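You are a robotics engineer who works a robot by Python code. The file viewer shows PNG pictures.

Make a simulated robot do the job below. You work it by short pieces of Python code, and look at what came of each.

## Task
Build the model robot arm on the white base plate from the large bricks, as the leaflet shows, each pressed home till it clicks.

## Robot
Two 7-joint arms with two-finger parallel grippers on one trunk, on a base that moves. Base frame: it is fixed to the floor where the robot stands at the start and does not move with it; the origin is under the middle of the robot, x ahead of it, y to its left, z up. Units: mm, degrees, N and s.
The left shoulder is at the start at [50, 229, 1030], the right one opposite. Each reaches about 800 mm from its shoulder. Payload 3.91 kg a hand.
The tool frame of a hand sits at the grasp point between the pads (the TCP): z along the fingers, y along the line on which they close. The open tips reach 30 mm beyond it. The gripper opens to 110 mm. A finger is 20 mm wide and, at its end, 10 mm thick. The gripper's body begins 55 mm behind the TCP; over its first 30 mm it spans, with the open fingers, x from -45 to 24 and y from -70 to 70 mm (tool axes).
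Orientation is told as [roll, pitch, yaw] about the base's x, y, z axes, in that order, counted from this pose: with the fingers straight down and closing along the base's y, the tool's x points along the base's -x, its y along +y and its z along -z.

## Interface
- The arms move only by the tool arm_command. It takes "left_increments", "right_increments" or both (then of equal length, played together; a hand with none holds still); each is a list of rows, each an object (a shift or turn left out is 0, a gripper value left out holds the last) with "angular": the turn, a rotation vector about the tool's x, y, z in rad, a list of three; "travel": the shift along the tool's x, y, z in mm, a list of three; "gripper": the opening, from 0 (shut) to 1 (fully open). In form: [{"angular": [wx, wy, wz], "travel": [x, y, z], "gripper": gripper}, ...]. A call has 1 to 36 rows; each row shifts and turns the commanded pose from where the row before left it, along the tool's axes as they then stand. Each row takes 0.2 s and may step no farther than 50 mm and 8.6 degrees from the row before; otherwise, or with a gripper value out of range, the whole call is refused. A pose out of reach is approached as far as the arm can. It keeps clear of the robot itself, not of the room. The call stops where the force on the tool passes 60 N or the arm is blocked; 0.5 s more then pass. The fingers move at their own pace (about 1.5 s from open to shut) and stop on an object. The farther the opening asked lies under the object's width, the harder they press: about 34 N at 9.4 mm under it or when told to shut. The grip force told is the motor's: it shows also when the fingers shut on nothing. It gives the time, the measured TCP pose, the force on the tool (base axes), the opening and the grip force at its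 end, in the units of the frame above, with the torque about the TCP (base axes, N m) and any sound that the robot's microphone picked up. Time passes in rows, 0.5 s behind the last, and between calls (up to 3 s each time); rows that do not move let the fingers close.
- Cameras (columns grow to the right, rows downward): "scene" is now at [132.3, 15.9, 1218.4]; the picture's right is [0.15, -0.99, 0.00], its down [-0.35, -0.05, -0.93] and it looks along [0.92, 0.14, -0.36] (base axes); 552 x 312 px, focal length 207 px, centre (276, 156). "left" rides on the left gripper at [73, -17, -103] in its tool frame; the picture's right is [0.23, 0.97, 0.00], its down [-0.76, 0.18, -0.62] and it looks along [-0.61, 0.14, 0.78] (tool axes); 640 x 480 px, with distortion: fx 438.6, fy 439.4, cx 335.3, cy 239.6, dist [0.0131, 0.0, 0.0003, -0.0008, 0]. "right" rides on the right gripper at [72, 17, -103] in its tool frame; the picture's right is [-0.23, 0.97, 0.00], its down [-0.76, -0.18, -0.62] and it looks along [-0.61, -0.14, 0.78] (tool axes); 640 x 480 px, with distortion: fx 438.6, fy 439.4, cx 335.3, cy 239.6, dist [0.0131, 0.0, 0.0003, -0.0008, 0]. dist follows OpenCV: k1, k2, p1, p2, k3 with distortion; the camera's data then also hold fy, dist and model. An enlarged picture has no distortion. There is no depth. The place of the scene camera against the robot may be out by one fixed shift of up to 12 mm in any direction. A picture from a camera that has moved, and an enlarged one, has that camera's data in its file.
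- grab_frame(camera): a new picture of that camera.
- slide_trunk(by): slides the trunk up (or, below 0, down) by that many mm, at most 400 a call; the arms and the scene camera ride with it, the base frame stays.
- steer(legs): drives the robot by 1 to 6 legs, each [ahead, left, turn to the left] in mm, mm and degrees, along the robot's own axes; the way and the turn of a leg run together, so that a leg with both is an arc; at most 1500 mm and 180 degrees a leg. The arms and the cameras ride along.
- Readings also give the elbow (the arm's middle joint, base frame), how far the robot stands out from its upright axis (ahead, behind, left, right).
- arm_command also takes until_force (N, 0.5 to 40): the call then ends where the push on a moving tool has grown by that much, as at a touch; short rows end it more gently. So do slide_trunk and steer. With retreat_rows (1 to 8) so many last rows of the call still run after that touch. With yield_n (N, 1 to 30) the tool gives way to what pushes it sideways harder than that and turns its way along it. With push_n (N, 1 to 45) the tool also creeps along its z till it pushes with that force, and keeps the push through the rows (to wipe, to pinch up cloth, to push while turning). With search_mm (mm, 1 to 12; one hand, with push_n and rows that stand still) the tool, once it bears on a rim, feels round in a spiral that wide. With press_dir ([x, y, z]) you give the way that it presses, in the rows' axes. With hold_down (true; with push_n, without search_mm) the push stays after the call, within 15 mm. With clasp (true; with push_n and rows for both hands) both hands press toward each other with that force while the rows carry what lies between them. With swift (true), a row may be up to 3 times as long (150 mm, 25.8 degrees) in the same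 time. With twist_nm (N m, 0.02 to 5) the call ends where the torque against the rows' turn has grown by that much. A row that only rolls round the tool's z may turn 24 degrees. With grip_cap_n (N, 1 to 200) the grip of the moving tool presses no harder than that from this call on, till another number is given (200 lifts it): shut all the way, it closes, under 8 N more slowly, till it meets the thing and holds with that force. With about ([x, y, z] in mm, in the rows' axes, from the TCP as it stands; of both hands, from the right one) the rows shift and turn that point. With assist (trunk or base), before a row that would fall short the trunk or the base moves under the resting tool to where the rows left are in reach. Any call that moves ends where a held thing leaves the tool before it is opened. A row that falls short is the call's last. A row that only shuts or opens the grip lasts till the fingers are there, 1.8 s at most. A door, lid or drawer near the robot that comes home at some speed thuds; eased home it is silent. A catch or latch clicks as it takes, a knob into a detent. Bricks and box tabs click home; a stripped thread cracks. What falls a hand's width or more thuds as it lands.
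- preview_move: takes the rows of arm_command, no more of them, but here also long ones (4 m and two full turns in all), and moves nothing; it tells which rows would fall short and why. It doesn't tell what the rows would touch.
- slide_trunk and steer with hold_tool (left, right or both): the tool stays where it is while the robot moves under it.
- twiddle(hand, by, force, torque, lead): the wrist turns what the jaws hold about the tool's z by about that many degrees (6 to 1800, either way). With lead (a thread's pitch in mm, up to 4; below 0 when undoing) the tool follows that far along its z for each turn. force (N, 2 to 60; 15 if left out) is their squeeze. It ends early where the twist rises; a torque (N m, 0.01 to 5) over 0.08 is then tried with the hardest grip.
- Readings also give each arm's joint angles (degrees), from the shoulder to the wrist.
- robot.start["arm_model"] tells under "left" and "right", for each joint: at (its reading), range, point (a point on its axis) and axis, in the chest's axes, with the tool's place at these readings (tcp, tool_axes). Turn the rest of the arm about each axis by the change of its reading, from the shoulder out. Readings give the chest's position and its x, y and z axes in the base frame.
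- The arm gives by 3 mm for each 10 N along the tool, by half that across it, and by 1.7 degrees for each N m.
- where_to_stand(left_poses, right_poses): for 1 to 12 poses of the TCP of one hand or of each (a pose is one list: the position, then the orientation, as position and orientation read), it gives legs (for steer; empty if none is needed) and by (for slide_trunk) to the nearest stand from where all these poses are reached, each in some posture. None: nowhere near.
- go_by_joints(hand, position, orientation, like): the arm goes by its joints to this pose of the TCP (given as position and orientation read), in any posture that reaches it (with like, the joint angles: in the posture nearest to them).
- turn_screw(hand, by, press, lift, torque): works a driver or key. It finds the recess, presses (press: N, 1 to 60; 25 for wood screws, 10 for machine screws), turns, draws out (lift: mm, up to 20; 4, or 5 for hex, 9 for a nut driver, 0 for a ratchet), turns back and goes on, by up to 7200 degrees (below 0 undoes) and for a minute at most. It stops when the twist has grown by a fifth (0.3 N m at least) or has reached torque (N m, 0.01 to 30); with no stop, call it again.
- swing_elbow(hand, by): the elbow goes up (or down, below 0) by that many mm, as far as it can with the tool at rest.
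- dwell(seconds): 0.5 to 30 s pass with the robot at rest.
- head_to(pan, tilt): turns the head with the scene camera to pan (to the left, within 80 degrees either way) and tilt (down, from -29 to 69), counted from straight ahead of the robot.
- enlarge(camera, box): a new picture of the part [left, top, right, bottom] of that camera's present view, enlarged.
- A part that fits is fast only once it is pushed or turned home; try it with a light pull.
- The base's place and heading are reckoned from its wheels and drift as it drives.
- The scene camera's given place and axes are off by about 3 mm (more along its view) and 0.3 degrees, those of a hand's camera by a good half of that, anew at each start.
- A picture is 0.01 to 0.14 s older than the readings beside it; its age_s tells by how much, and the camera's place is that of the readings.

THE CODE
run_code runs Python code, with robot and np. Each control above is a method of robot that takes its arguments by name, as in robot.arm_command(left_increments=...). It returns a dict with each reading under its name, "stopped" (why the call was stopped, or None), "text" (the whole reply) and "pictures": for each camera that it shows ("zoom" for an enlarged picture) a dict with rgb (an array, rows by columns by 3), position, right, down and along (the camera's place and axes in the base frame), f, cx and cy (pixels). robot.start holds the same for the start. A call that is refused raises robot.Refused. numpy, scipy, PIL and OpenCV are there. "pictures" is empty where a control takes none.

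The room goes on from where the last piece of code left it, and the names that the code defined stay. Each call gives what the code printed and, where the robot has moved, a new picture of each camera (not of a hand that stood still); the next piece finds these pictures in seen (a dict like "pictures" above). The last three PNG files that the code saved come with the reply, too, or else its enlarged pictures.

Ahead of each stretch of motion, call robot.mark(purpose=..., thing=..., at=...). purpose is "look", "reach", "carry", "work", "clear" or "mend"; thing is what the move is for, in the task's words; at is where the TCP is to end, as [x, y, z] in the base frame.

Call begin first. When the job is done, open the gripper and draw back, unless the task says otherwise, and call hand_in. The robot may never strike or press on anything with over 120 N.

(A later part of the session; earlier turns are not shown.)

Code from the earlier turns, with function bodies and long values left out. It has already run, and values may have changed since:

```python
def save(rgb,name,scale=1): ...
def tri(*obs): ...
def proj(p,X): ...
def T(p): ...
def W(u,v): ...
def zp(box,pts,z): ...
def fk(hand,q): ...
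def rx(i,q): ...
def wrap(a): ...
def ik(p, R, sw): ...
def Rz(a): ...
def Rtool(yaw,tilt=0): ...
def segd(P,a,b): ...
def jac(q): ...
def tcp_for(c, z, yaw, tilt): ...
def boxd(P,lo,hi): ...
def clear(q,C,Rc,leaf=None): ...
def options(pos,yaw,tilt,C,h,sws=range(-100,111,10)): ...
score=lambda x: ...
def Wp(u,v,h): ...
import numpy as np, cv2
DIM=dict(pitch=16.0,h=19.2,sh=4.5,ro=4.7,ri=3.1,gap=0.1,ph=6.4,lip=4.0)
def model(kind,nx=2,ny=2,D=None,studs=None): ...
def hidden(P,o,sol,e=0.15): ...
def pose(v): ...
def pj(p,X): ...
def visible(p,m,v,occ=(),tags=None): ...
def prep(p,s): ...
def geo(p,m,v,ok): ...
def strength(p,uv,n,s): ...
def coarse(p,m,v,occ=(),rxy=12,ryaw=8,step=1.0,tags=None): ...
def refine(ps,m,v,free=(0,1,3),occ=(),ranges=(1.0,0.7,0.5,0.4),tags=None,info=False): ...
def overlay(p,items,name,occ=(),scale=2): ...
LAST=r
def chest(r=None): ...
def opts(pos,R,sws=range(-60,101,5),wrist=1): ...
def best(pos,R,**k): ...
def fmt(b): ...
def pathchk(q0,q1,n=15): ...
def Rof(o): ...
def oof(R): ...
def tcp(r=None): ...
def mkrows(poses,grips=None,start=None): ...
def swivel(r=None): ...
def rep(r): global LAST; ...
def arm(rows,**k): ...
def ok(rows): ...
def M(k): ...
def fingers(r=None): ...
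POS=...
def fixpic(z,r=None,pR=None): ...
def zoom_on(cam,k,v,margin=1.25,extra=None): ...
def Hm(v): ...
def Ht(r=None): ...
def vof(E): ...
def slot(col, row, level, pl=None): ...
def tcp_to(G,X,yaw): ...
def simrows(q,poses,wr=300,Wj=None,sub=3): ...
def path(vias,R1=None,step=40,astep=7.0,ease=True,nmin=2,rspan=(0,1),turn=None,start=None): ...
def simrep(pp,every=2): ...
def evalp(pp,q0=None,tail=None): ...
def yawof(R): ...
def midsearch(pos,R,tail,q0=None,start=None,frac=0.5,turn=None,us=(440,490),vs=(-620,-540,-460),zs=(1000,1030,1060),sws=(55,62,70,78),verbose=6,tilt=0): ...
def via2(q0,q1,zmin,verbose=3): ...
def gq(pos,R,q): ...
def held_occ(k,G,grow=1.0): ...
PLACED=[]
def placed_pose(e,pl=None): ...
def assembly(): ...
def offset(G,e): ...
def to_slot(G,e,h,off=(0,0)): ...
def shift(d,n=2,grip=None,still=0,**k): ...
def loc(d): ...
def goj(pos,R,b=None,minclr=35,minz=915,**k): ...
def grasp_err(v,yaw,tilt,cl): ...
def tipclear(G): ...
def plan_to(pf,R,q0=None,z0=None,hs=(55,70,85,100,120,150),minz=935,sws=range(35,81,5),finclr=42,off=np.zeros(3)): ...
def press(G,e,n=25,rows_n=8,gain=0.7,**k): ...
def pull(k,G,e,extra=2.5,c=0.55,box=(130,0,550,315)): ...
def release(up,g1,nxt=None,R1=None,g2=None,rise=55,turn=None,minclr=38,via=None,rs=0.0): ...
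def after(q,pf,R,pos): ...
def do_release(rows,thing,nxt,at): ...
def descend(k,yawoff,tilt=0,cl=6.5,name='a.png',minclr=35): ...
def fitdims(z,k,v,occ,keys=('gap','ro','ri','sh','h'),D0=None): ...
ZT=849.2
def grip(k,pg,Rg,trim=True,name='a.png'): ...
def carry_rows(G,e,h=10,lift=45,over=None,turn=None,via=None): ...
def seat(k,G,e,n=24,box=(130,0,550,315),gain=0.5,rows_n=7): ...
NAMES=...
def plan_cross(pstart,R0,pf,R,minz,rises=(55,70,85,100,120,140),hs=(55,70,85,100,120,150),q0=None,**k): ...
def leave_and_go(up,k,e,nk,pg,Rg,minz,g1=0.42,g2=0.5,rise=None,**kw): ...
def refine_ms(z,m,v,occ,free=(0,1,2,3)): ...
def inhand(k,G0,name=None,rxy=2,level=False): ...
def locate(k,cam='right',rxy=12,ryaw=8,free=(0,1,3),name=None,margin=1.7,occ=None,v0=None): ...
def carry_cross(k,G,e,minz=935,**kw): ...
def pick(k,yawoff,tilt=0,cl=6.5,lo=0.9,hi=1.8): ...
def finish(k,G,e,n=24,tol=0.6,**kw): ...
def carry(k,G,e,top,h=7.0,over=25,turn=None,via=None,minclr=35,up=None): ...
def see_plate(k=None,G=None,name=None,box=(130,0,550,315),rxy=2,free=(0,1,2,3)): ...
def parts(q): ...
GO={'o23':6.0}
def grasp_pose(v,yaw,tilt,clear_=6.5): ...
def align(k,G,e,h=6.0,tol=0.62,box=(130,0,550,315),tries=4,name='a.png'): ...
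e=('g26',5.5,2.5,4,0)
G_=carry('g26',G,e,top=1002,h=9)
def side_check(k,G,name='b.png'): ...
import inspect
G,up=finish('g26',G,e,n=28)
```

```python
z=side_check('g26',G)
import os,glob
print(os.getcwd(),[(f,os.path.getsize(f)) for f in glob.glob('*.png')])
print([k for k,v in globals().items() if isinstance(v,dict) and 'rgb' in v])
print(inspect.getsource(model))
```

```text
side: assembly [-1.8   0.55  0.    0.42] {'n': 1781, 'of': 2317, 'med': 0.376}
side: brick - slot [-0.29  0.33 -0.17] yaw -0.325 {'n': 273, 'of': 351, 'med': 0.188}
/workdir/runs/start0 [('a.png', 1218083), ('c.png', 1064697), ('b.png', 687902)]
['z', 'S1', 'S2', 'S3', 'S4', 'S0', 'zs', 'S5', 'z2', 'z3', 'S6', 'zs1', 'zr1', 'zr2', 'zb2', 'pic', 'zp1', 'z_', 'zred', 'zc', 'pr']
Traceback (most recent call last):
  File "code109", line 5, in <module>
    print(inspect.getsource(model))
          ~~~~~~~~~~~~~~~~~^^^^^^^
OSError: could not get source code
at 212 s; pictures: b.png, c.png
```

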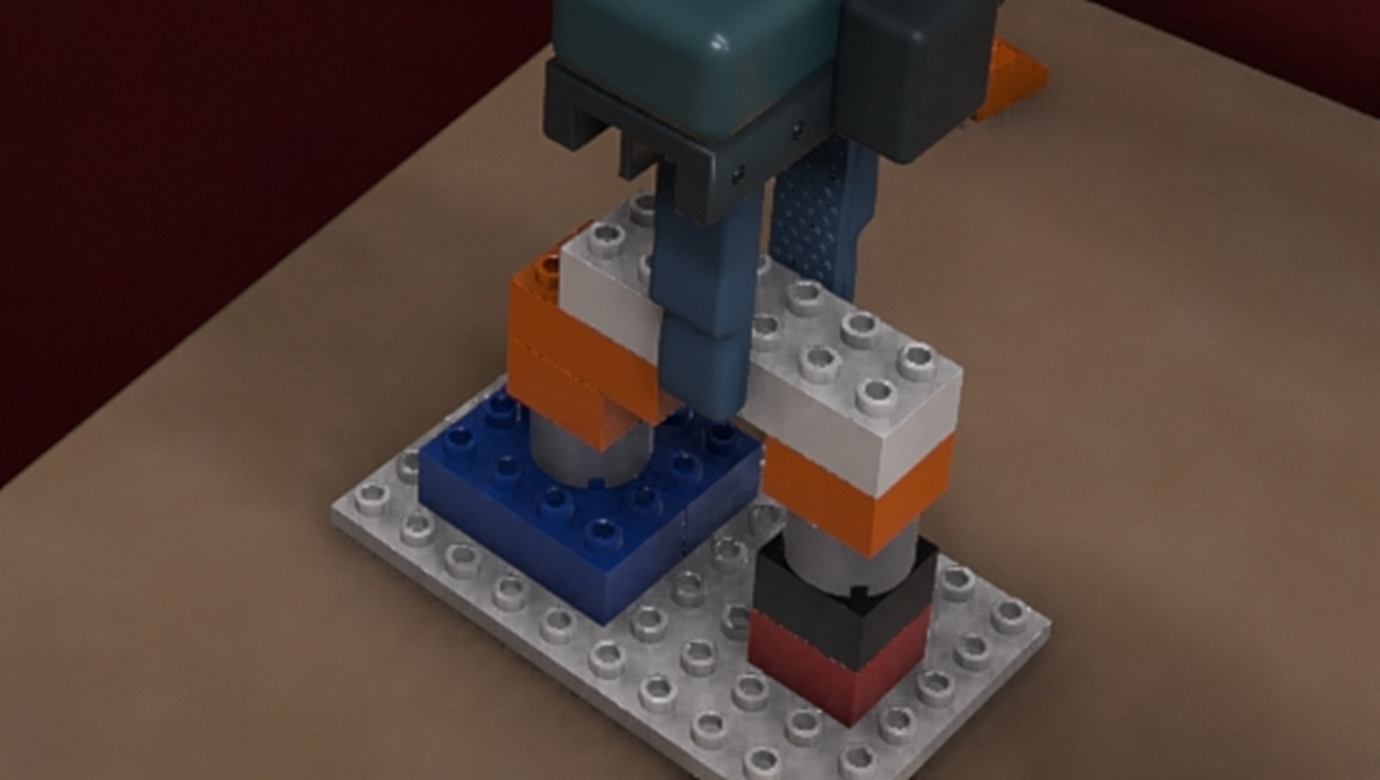

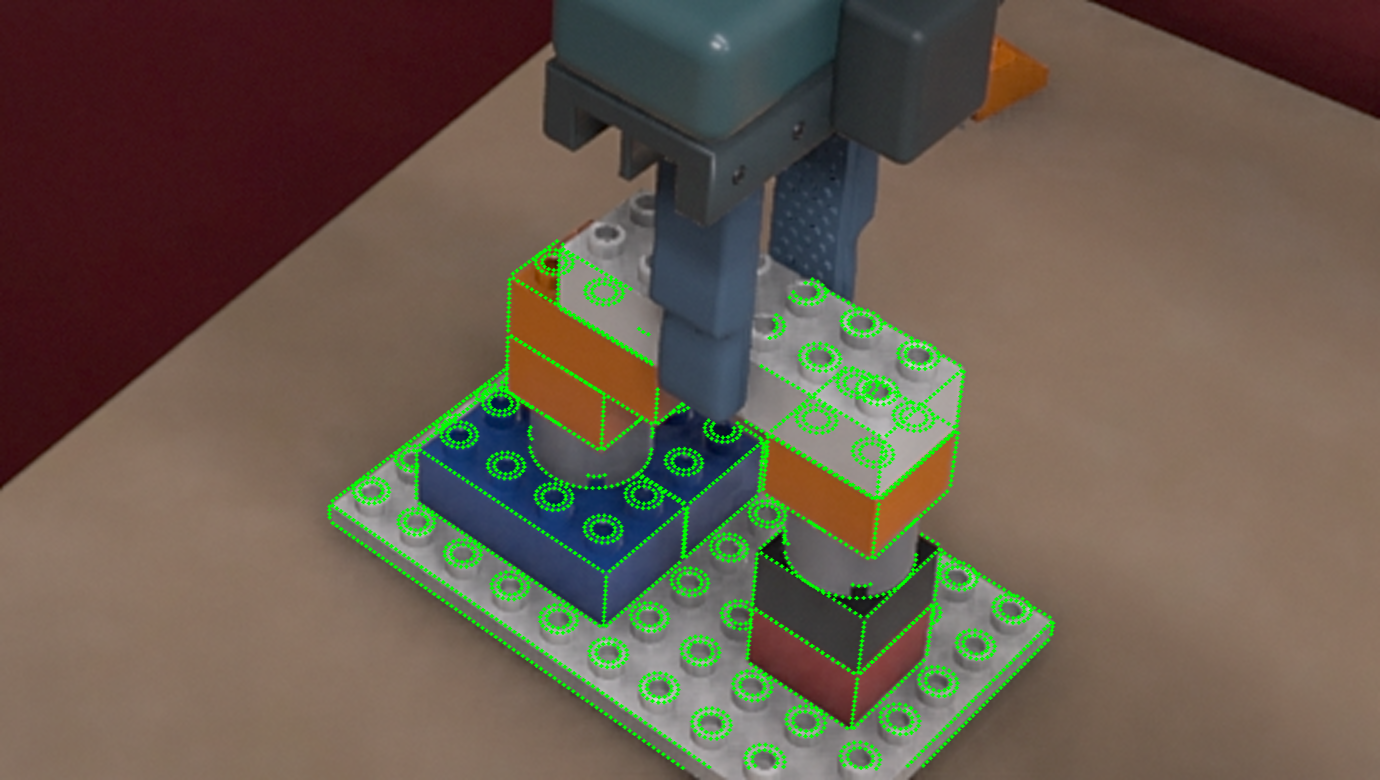

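```python
from PIL import Image
ks=['S0','S1','S2','S3','S4','S5','S6','zs','z2','z3','zs1','zr1','zr2','zb2','pic','zp1','z_','zred','zc','pr']
th=Image.new('RGB',(5*380,4*260))
for i,k in enumerate(ks):
    a=globals()[k]['rgb'];print(k,a.shape,round(globals()[k]['f']))
    im=Image.fromarray(a);im.thumbnail((380,260));th.paste(im,((i%5)*380,(i//5)*260))
th.save('a.png')
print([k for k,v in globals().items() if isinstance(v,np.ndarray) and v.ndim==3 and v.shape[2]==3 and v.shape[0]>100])
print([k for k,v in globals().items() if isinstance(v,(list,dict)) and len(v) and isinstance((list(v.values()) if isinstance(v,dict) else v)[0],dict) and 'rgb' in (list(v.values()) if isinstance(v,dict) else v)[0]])
```

```text
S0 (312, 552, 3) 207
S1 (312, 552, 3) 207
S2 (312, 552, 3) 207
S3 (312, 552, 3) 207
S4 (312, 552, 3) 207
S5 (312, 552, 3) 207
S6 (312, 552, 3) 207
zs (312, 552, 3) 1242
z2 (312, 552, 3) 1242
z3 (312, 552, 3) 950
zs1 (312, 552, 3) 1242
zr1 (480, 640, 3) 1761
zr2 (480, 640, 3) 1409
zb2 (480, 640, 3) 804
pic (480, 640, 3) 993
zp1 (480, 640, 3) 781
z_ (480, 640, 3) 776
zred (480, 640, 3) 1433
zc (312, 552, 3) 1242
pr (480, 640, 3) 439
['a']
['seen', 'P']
at 212 s; pictures: a.png
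```

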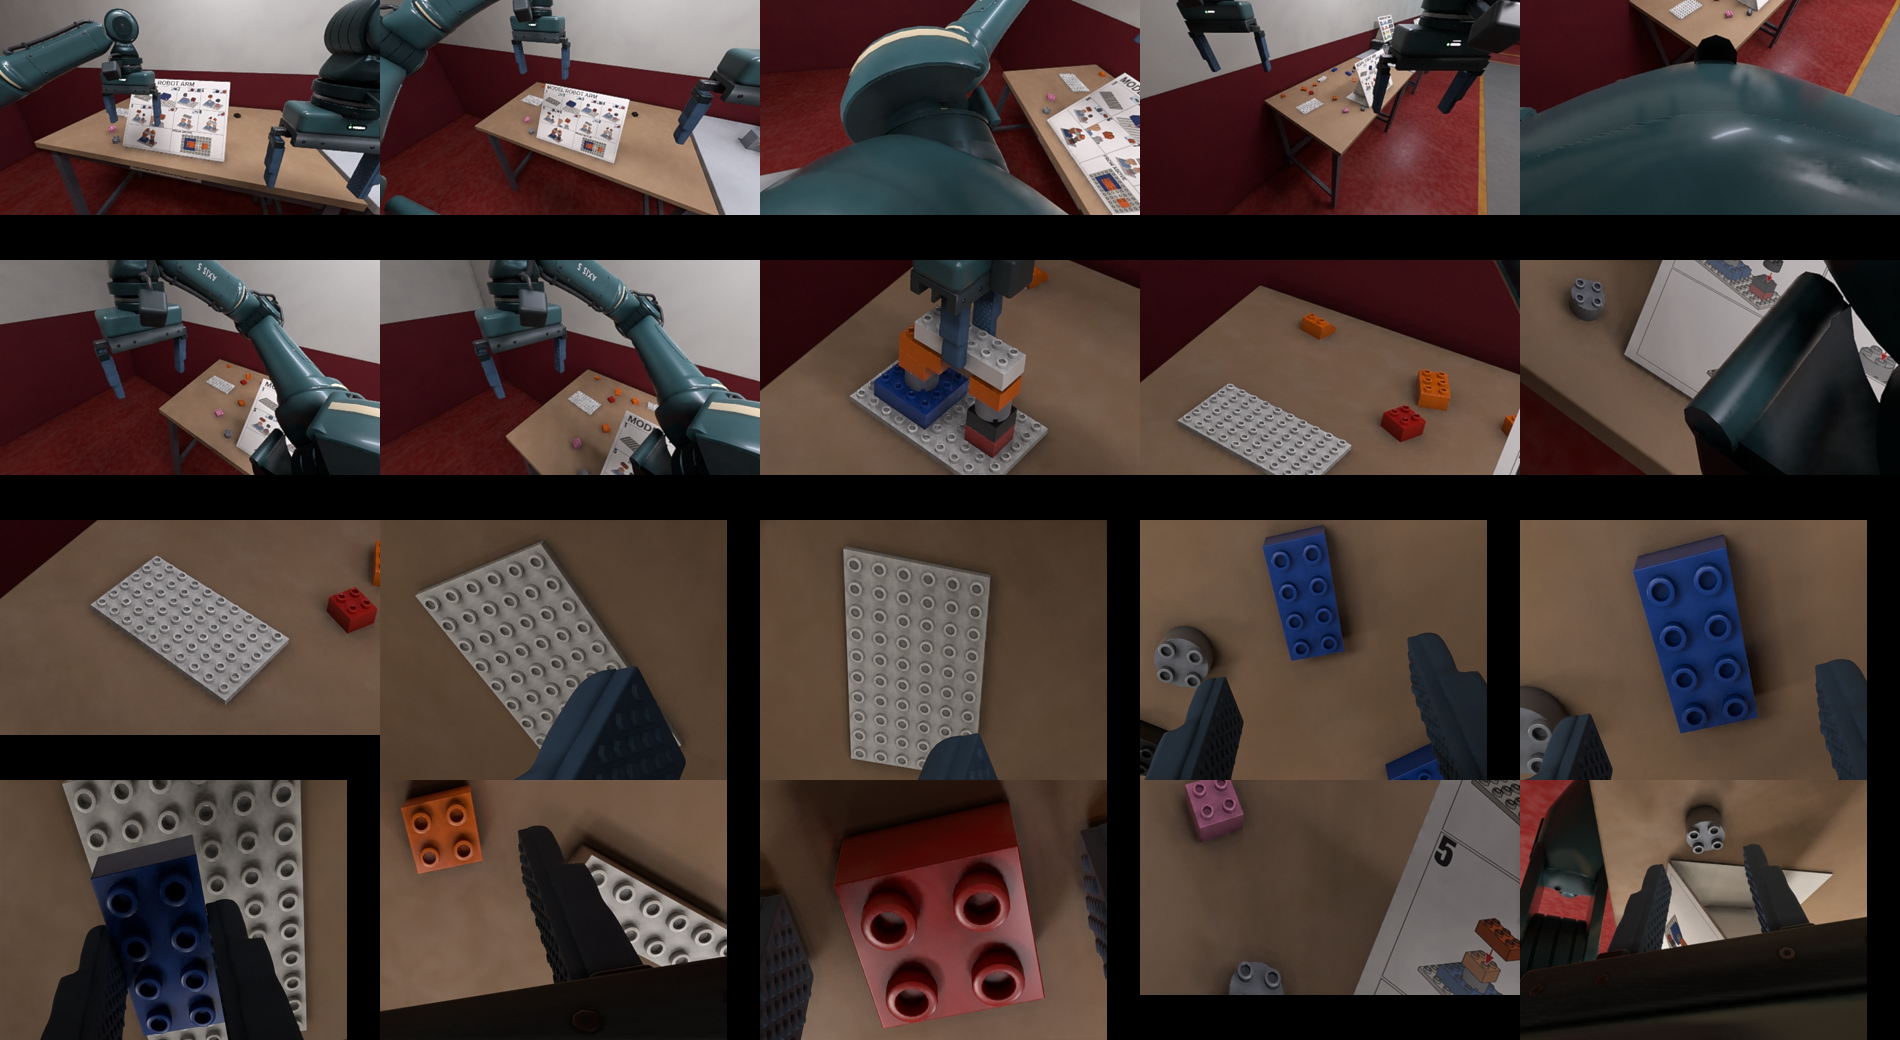

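```python
fs=sorted(os.listdir('pics'));print(len(fs),fs[:60])
```

```text
944 ['000_left.json', '000_left.png', '000_right.json', '000_right.png', '000_scene.json', '000_scene.png', '001_left.json', '001_left.png', '001_right.json', '001_right.png', '001_scene.json', '001_scene.png', '002_zoom.json', '002_zoom.png', '003_zoom.json', '003_zoom.png', '004_zoom.json', '004_zoom.png', '005_zoom.json', '005_zoom.png', '006_zoom.json', '006_zoom.png', '007_zoom.json', '007_zoom.png', '008_zoom.json', '008_zoom.png', '009_zoom.json', '009_zoom.png', '010_zoom.json', '010_zoom.png', '011_zoom.json', '011_zoom.png', '012_zoom.json', '012_zoom.png', '014_left.json', '014_left.png', '014_right.json', '014_right.png', '014_scene.json', '014_scene.png', '017_scene.json', '017_scene.png', '018_left.json', '018_left.png', '018_right.json', '018_right.png', '018_scene.json', '018_scene.png', '019_zoom.json', '019_zoom.png', '020_zoom.json', '020_zoom.png', '022_scene.json', '022_scene.png', '023_left.json', '023_left.png', '023_right.json', '023_right.png', '023_scene.json', '023_scene.png']
at 212 s; pictures: none, as the robot has not moved
```

```python
zs_=[f for f in fs if f.endswith('zoom.png')][:24]
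th=Image.new('RGB',(4*480,6*272))
for i,f in enumerate(zs_):
    im=Image.open('pics/'+f).convert('RGB');im.thumbnail((480,272));th.paste(im,((i%4)*480,(i//4)*272))
th.save('a.png');print(zs_)
```

```text
['002_zoom.png', '003_zoom.png', '004_zoom.png', '005_zoom.png', '006_zoom.png', '007_zoom.png', '008_zoom.png', '009_zoom.png', '010_zoom.png', '011_zoom.png', '012_zoom.png', '019_zoom.png', '020_zoom.png', '024_zoom.png', '029_zoom.png', '030_zoom.png', '031_zoom.png', '111_zoom.png', '112_zoom.png', '113_zoom.png', '158_zoom.png', '159_zoom.png', '163_zoom.png', '169_zoom.png']
at 212 s; pictures: a.png
```

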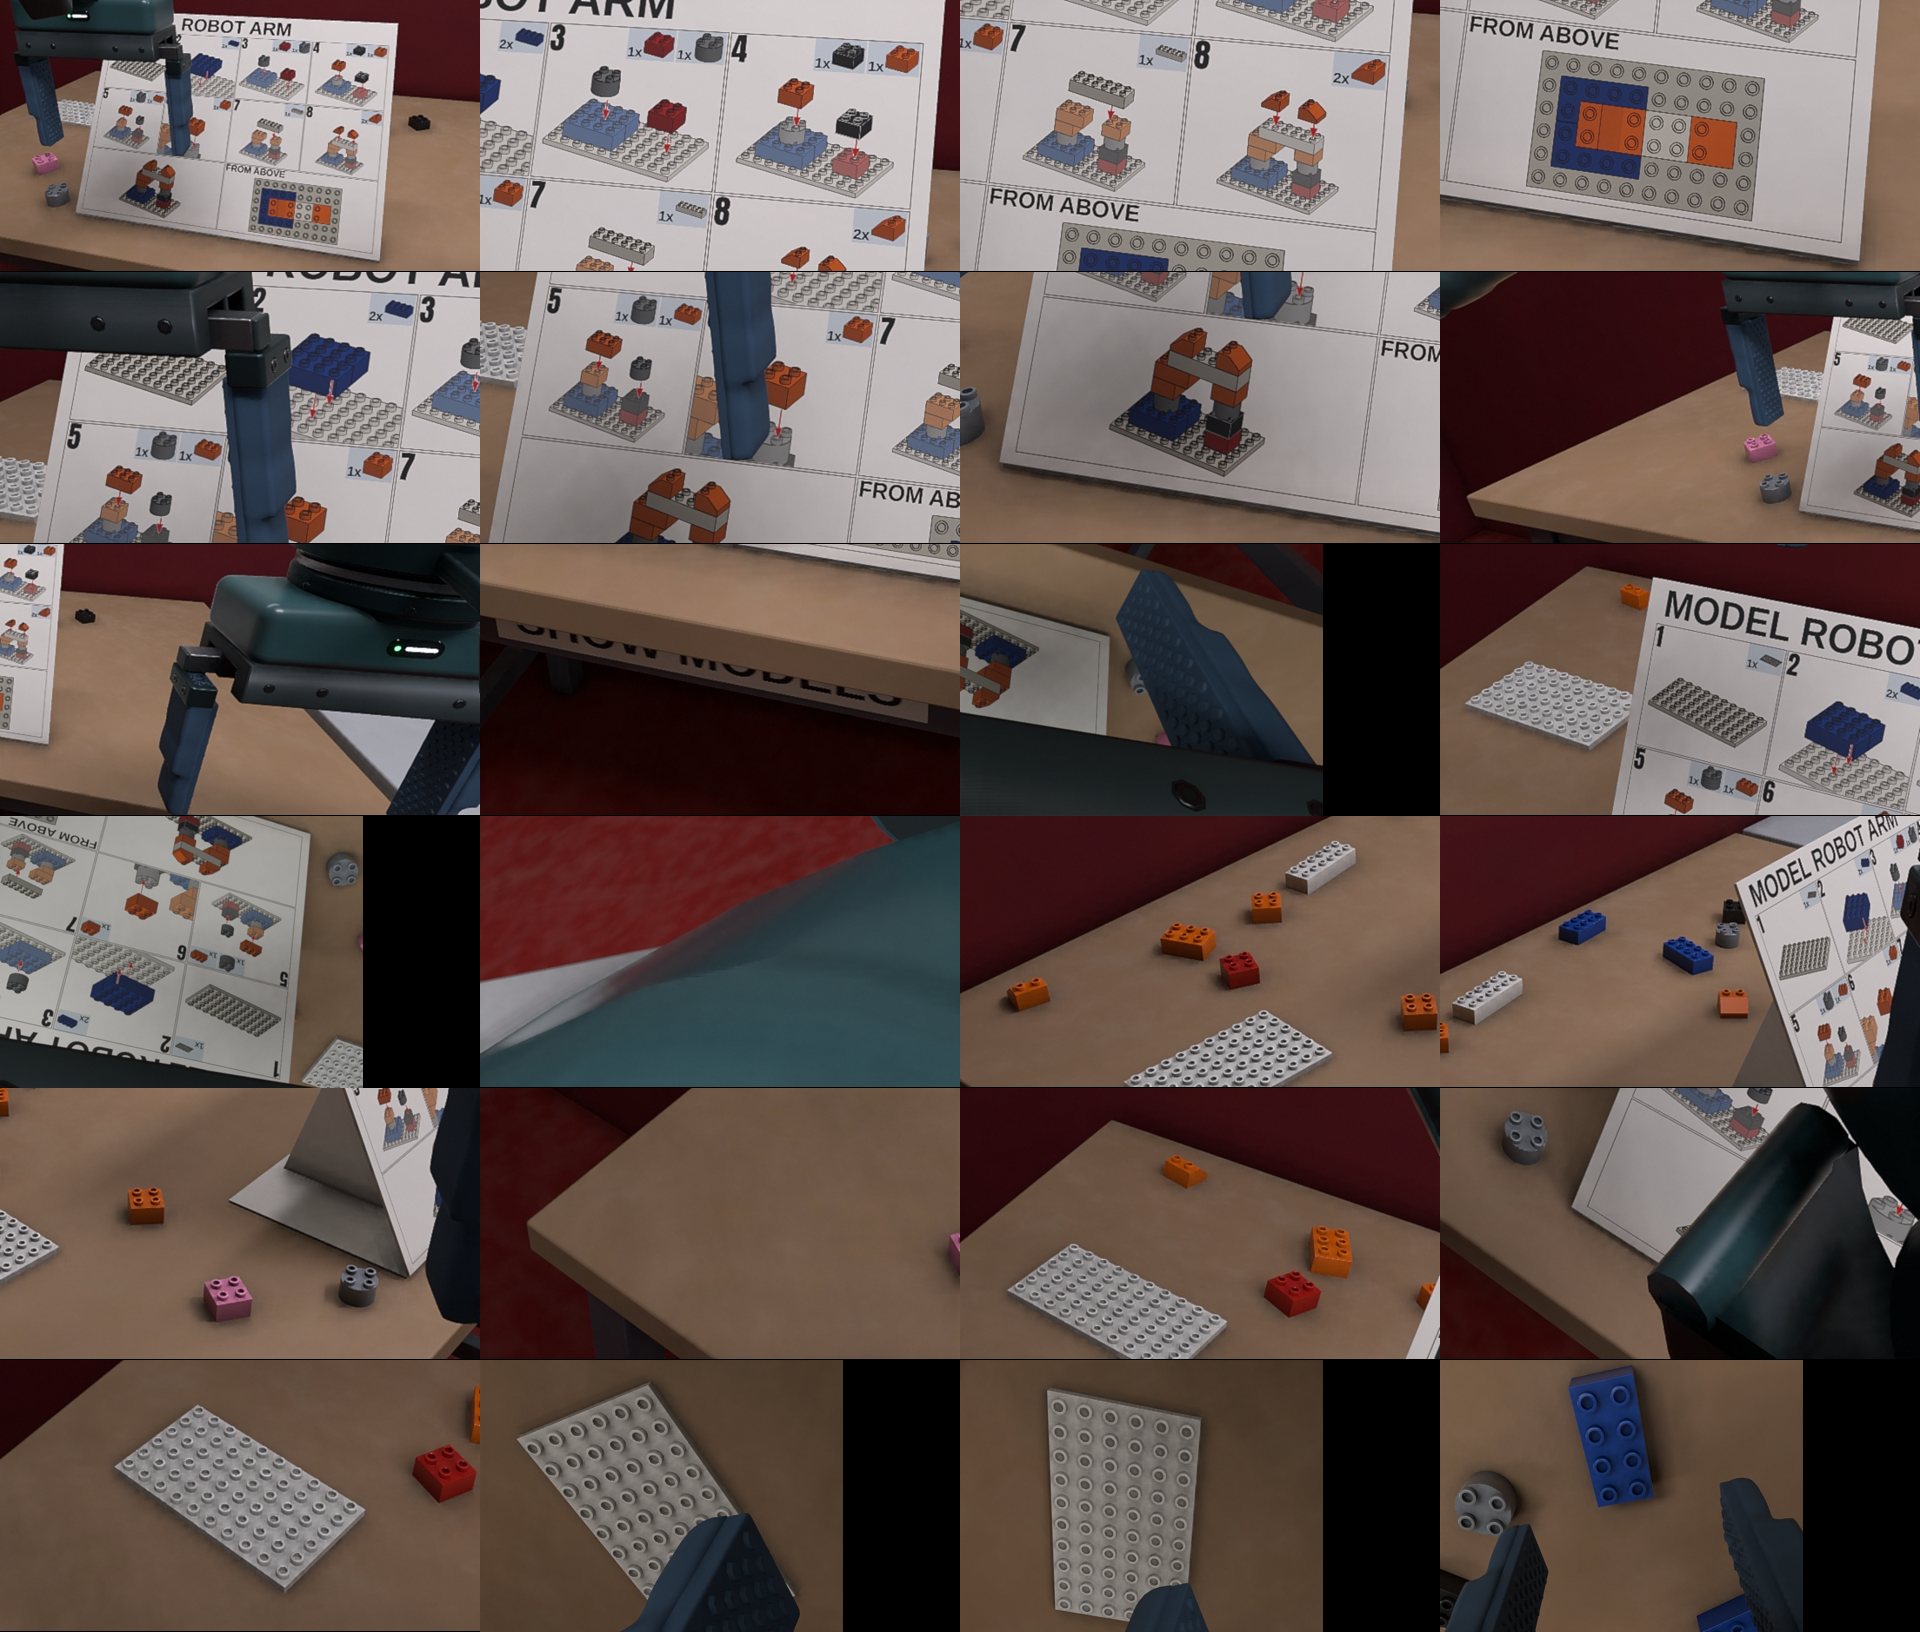

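```python
CURK='slope2';GO['slope2']=-4.0;GO['slope1']=-4.0
v=POS['slope2'];print(T(v),v)
def modelclr(o,held=0):
    # lowest fingertip height over the model's top while within 110 mm of its middle
    c=slot(4.5,2.5,0);d=np.linalg.norm(o[:,:2]-c[:2],axis=1);near=d<135
    return (o[near,2].min()-30-held).round() if near.any() else None
p,R=tcp()
for yo in (0,-180):
  for tilt in (0,-10,10):
    pg,Rg=grasp_pose(v,v[3]+yo,tilt);b=best(pg,Rg);print(yo,tilt,pg.round(),fmt(b))
pg,Rg=grasp_pose(v,v[3],0)
x=plan_cross(p-[0,0,up],R,pg,Rg,935,rises=(40,55,70,85))
```

```text
[ 359. -666.] [883.05363087  88.95733814 849.2        125.7       ]
0 0 [885.  86. 886.] sw 25 q [  57.  122. -129.  105.  -82.   22.   96.] marg 18 clr 73 sv 0.16
0 -10 [884.  88. 887.] sw 25 q [  55.  121. -127.  111. -118.   27.  134.] marg 20 clr 58 sv 0.18
0 10 [887.  83. 887.] sw 25 q [  61.  123. -132.   97.  -46.   27.   60.] marg 15 clr 85 sv 0.27
-180 0 [885.  86. 886.] sw 25 q [  57.  122. -129.  105.  -82.   22.  -84.] marg 18 clr 73 sv 0.16
-180 -10 [887.  83. 887.] sw 25 q [  61.  123. -132.   97.  -46.   27. -120.] marg 15 clr 85 sv 0.27
-180 10 [884.  88. 887.] sw 25 q [  55.  121. -127.  111. -118.   27.  -46.] marg 20 clr 58 sv 0.18
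rise 40 hover 55 sw 45 q [  67.  137. -121.  111.  -88.   40.   94.] marg 10 clr 75 sv 0.27 {'minclr': 71.0, 'minz': 938.0, 'maxz': 1007.0, 'dev': 90.0, 'maxu': 460.0}
rise 55 hover 55 sw 45 q [  67.  137. -121.  111.  -88.   40.   94.] marg 10 clr 75 sv 0.27 {'minclr': 74.0, 'minz': 939.0, 'maxz': 1022.0, 'dev': 89.0, 'maxu': 459.0}
rise 70 hover 55 sw 45 q [  67.  137. -121.  111.  -88.   40.   94.] marg 10 clr 75 sv 0.27 {'minclr': 75.0, 'minz': 939.0, 'maxz': 1037.0, 'dev': 89.0, 'maxu': 458.0}
rise 85 hover 55 sw 45 q [  67.  137. -121.  111.  -88.   40.   94.] marg 10 clr 75 sv 0.27 {'minclr': 75.0, 'minz': 940.0, 'maxz': 1052.0, 'dev': 89.0, 'maxu': 457.0}
at 212 s; pictures: none, as the robot has not moved
```

```python
def modelcloud(extra=[]):
    keep=list(PLACED);PLACED.extend(extra);m=assembly();PLACED[:]=keep;R_,t=pose(POS['plate']);return m['P'][::3]@R_.T+t
def hand_model(p,R,cloud,half=40,held=0):
    Pt=(cloud-p)@R
    return min(boxd(Pt,[-47,-72,-125],[30,72,-55]),boxd(Pt,[30,-10,-140],[100,45,-85]),boxd(Pt,[-12,-half,-55],[12,half,30]),boxd(Pt,[-22,-17,10],[22,17,38]) if held else 999)
def jmodel(q0,q1,cloud,held=0,n=40):
    C,Rc=chest();o=[]
    for s in np.linspace(0,1,n):
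        q=np.array(q0)*(1-s)+np.array(q1)*s;p,R,pts,_=fk('right',q);o.append(hand_model(C+Rc@p,Rc@R,cloud,held=held))
    return np.round(o)
cl=modelcloud([e])
for rise in (45,55,65):
    q1=simrows(LAST['right_joint angles'],[(p+[0,0,(rise-up)*s],R) for s in(.33,.66,1)],sub=2)[-1][0]
    for hs in ((55,),(70,)):
        pos,b=plan_to(pg,Rg,q1,p[2]+rise-up,hs=hs,minz=935)
        print(rise,hs,fmt(b),jmodel(q1,b[1],cl)[:14])
```

```text
hover 55 final q [  73.  130. -132.  105.  -92.   34.   98.] clr 58
45 (55,) sw 45 q [  67.  137. -121.  111.  -88.   40.   94.] marg 10 clr 75 sv 0.27 [23. 19. 15. 10.  6.  2.  2. 11. 24. 38. 51. 65. 75. 82.]
hover 70 final q [  66.  126. -131.  105.  -88.   28.   98.] clr 66
45 (70,) sw 40 q [  59.  137. -118.  112.  -83.   37.   93.] marg 10 clr 85 sv 0.25 [23. 18. 13.  8.  3.  0.  0.  9. 22. 35. 48. 61. 68. 74.]
hover 55 final q [  73.  130. -132.  105.  -92.   34.   98.] clr 58
55 (55,) sw 45 q [  67.  137. -121.  111.  -88.   40.   94.] marg 10 clr 75 sv 0.27 [33. 29. 24. 19. 14. 10.  7. 13. 24. 37. 50. 64. 77. 85.]
hover 70 final q [  66.  126. -131.  105.  -88.   28.   98.] clr 66
55 (70,) sw 40 q [  59.  137. -118.  112.  -83.   37.   93.] marg 10 clr 85 sv 0.25 [33. 28. 22. 17. 11.  6.  2.  9. 21. 34. 47. 60. 71. 77.]
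hover 55 final q [  73.  130. -132.  105.  -92.   34.   98.] clr 58
65 (55,) sw 45 q [  67.  137. -121.  111.  -88.   40.   94.] marg 10 clr 75 sv 0.27 [43. 38. 33. 28. 23. 18. 14. 17. 25. 37. 50. 63. 76. 88.]
hover 70 final q [  66.  126. -131.  105.  -88.   28.   98.] clr 66
65 (70,) sw 40 q [  59.  137. -118.  112.  -83.   37.   93.] marg 10 clr 85 sv 0.25 [43. 37. 31. 25. 20. 14.  9. 11. 21. 33. 46. 59. 72. 80.]
at 212 s; pictures: none, as the robot has not moved
```

```python
rise=90
q1=simrows(LAST['right_joint angles'],[(p+[0,0,(rise-up)*s],R) for s in(.33,.66,1)],sub=2)[-1][0]
pos,b=plan_to(pg,Rg,q1,p[2]+rise-up,hs=(55,),minz=935);mc=jmodel(q1,b[1],cl);print(mc[:14])
assert mc.min()>28
rows,o=release(up,0.42,None,None,0.5,rise=rise);assert ok(rows)
robot.mark(purpose="clear",thing=NAMES['g26'],at=[float(x) for x in (p+[0,0,rise-up]).round()]);arm(rows);PLACED.append(e);POS['plate'][2]=ZT
see_plate(name='b.png',rxy=3)
pos,b=plan_to(pg,Rg,minz=935,hs=(55,70));mc=jmodel(LAST['right_joint angles'],b[1],modelcloud());print(mc[:14]);assert mc.min()>25
robot.mark(purpose="reach",thing=NAMES['slope2'],at=[float(x) for x in pg.round()]);goj(pos,Rg,b,minz=930)
v,z,im=locate('slope2',rxy=16,ryaw=12,name='a.png',margin=2.0)
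```

```text
hover 55 final q [  73.  130. -132.  105.  -92.   34.   98.] clr 58
[68. 62. 56. 50. 44. 38. 32. 30. 34. 40. 50. 61. 74. 87.]
rows 7 min clr 62 end [ 79.  66. -80.  76. -94.  89.   1.] sw 92
pos [945.1, 577.1, 1056.8] ori [-0.1, -0.3, -100.0] F [1.0, -1.0, -0.5] M [-0.01, -0.01, -0.01] gap 54.6 grip 0.0
  q [78.2, 65.9, -79.4, 75.0, -94.4, 88.9, 0.6] elbow [ 338. -470.] 1257.0 sw 93 clr 79 chestz 1282.4 ["right joints allow a turn about the tool's z of: [170.0, -170.0]", 'stops so far: 1']
plate [948.02 594.07 849.5   80.25] lean [-0.   -0.19] {'n': 1307, 'of': 1435, 'med': 0.111} moved [-0.29  2.81  0.3   0.09]
hover 55 final q [  67.  127. -131.  105.  -89.   29.   98.] clr 65
[71. 64. 57. 50. 44. 37. 31. 27. 29. 35. 45. 56. 69. 82.]
sw 40 q [  62.  135. -120.  111.  -85.   36.   94.] marg 12 clr 79 sv 0.24 {'minclr': 79.0, 'minz': 935.0, 'maxz': 1057.0, 'dev': 88.0, 'maxu': 450.0}
pos [884.3, 86.3, 940.9] ori [0.1, 0.2, 125.6] F [-0.8, 0.4, 0.3] M [0.03, -0.01, -0.02] gap 54.6 grip 0.1
  q [62.2, 135.0, -120.5, 111.1, -86.0, 36.7, 94.8] elbow [ 218. -782.] 1369.6 sw 41 clr 78 chestz 1282.5 ['stops so far: 1']
slope2 [875.4   92.68 849.2  125.59] {'n': 191, 'of': 221, 'med': 0.068}
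at 217 s; pictures: scene, right, b.png, a.png
```

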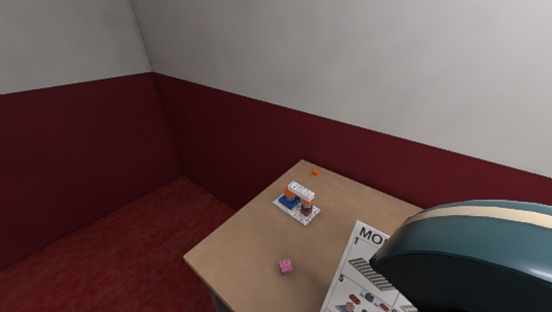

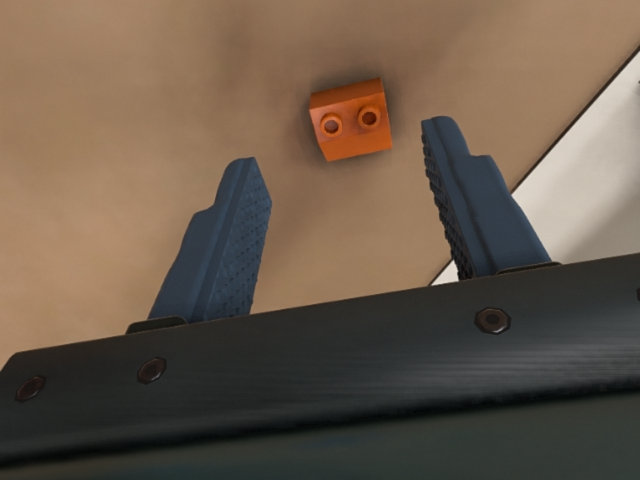

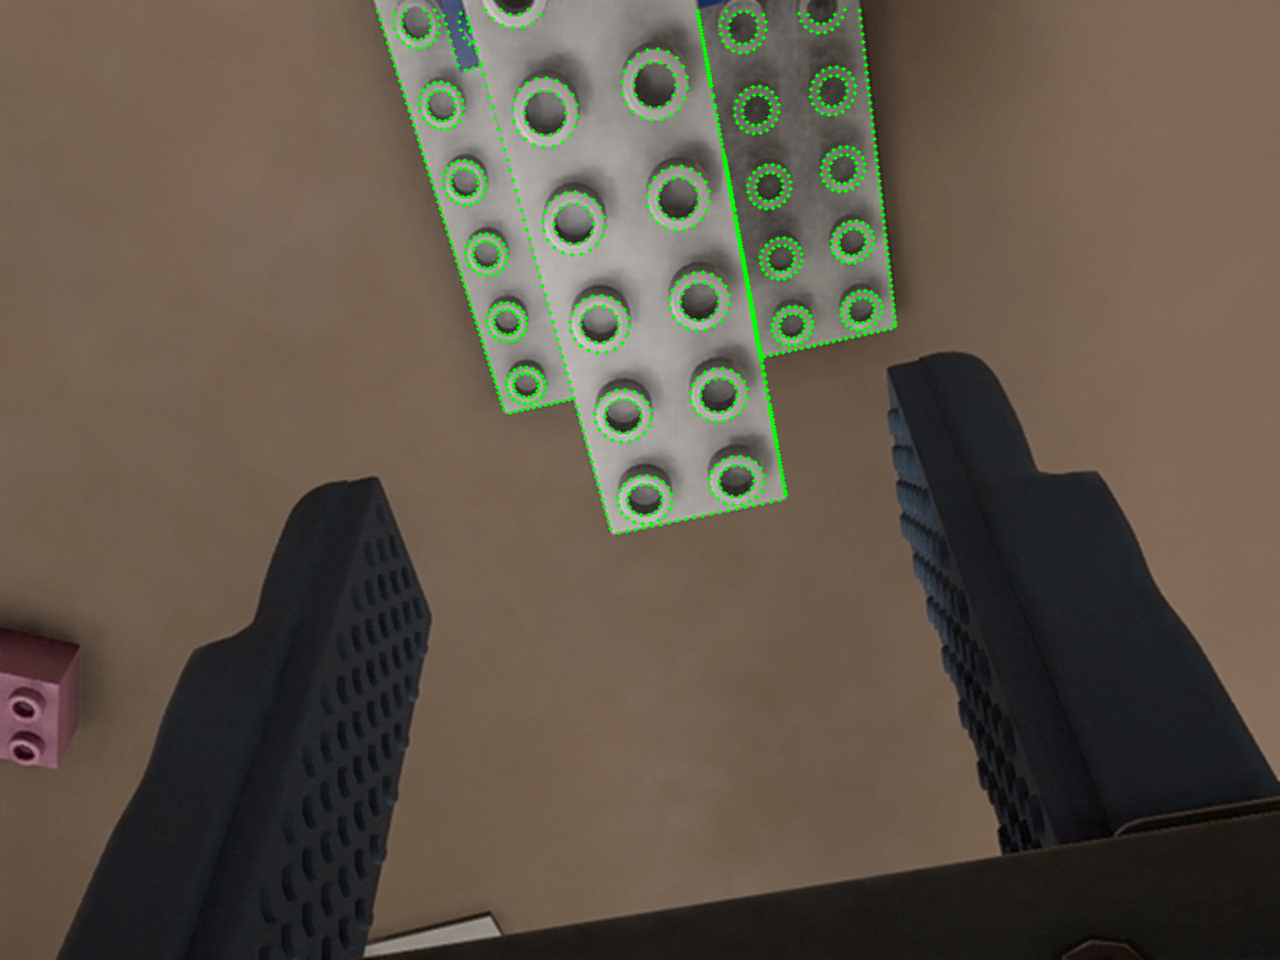

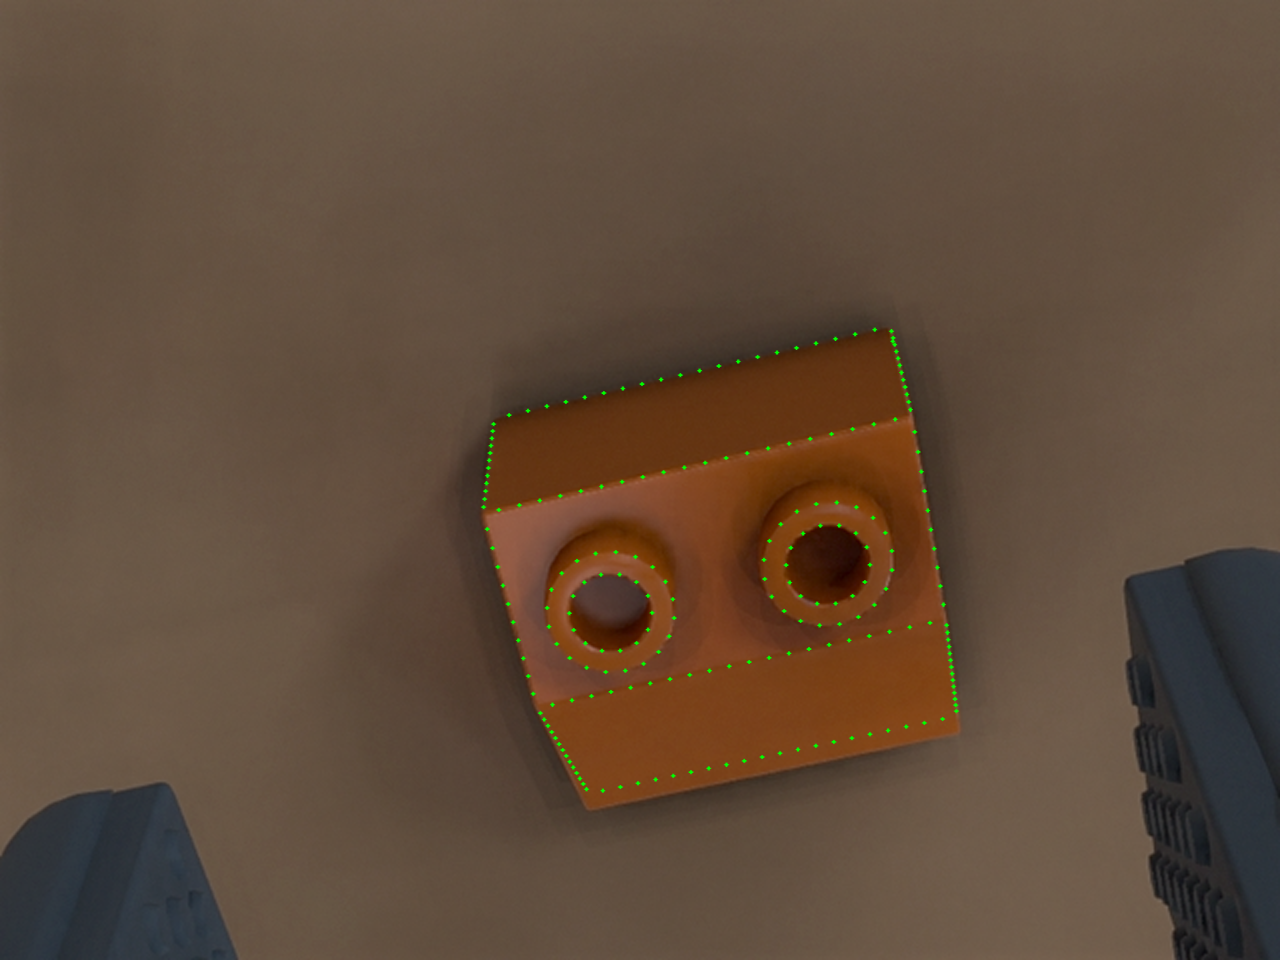

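```python
for lip in (4,5.5,6.4,7,7.7,9):
    DIM['lip']=lip
    if hasattr(model,'cache_clear'): model.cache_clear()
    m=M('slope2');vv,s=refine(z,m,v,(0,1,3),fingers(),ranges=(.6,.4,.3));print(lip,vv.round(2),s,m['P'][m['P'][:,0]>15][:,2].max())
```

```text
4 [875.4   92.69 849.2  125.6 ] {'n': 185, 'of': 221, 'med': 0.067} 4.0
5.5 [875.42  92.7  849.2  125.5 ] {'n': 187, 'of': 219, 'med': 0.067} 5.5
6.4 [875.43  92.73 849.2  125.38] {'n': 199, 'of': 219, 'med': 0.076} 6.4
7 [875.42  92.72 849.2  125.48] {'n': 211, 'of': 219, 'med': 0.064} 7.0
7.7 [875.44  92.69 849.2  125.43] {'n': 208, 'of': 217, 'med': 0.071} 7.7
9 [875.42  92.69 849.2  125.48] {'n': 202, 'of': 217, 'med': 0.07} 9.0
at 217 s; pictures: none, as the robot has not moved
```

```python
DIM['lip']=7.2
if hasattr(model,'cache_clear'): model.cache_clear()
v,z,im=locate('slope2',rxy=0,v0=v,margin=1.3,free=(0,1,2,3));POS['slope2']=v
pg,Rg=grasp_pose(v,v[3],0);pp=path([pg],Rg,step=22);o=simrows(LAST['right_joint angles'],pp);print([round(x[1]) for x in o],o[-1][0].round(),parts(o[-1][0]))
G=pick('slope2',0)
```

```text
slope2 [875.49  92.62 849.42 125.48] {'n': 213, 'of': 219, 'med': 0.057, 'zspread': 0.0}
[71, 64, 59] [  67.  127. -131.  107.  -92.   29.  101.] {'up': 204, 'fore': 117, 'wrist': 150, 'body': 102, 'fing': 172}
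sim clr 59 [  67.  127. -131.  107.  -92.   29.  101.]
pos [878.1, 89.5, 886.5] ori [-0.3, 0.1, 125.8] F [1.2, 0.4, 0.2] M [-0.01, 0.02, -0.01] gap 54.6 grip 0.1
  q [66.3, 127.4, -130.9, 106.8, -91.4, 28.5, 100.8] elbow [ 248. -763.] 1337.4 sw 34 clr 60 chestz 1281.1 ["right joints allow a turn about the tool's z of: [70.0, -270.0]", 'stops so far: 1']
slope2 [875.01  92.62 849.55 125.59] {'n': 219, 'of': 222, 'med': 0.066, 'zspread': 0.0}
to grasp (tool) [-0.33  0.7   0.44] base [-0.76 -0.14 -0.45] turn [-0.3  -0.1   0.21]
pos [878.0, 89.6, 887.0] ori [-0.2, -0.1, 125.8] F [-0.2, 1.4, -0.2] M [0.02, 0.01, -0.02] gap 30.5 grip 34.3
  q [66.4, 127.5, -130.9, 106.7, -90.5, 28.7, 99.8] elbow [ 248. -765.] 1341.4 sw 34 clr 60 chestz 1281.1 ["right joints allow a turn about the tool's z of: [70.0, -270.0]", 'stops so far: 1']
in hand slope2 t [-4.330e+00 -1.000e-02  3.742e+01] world [875.54  93.25 849.58 125.7 ] lean [0. 0.] free lean [-0.23  0.23] {'n': 194, 'of': 206, 'med': 0.081, 'zspread': 0.01}
tip corners above underside [7.43 7.4 ] along brick [-4.34  0.03]
at 219 s; pictures: scene, right, a.png
```

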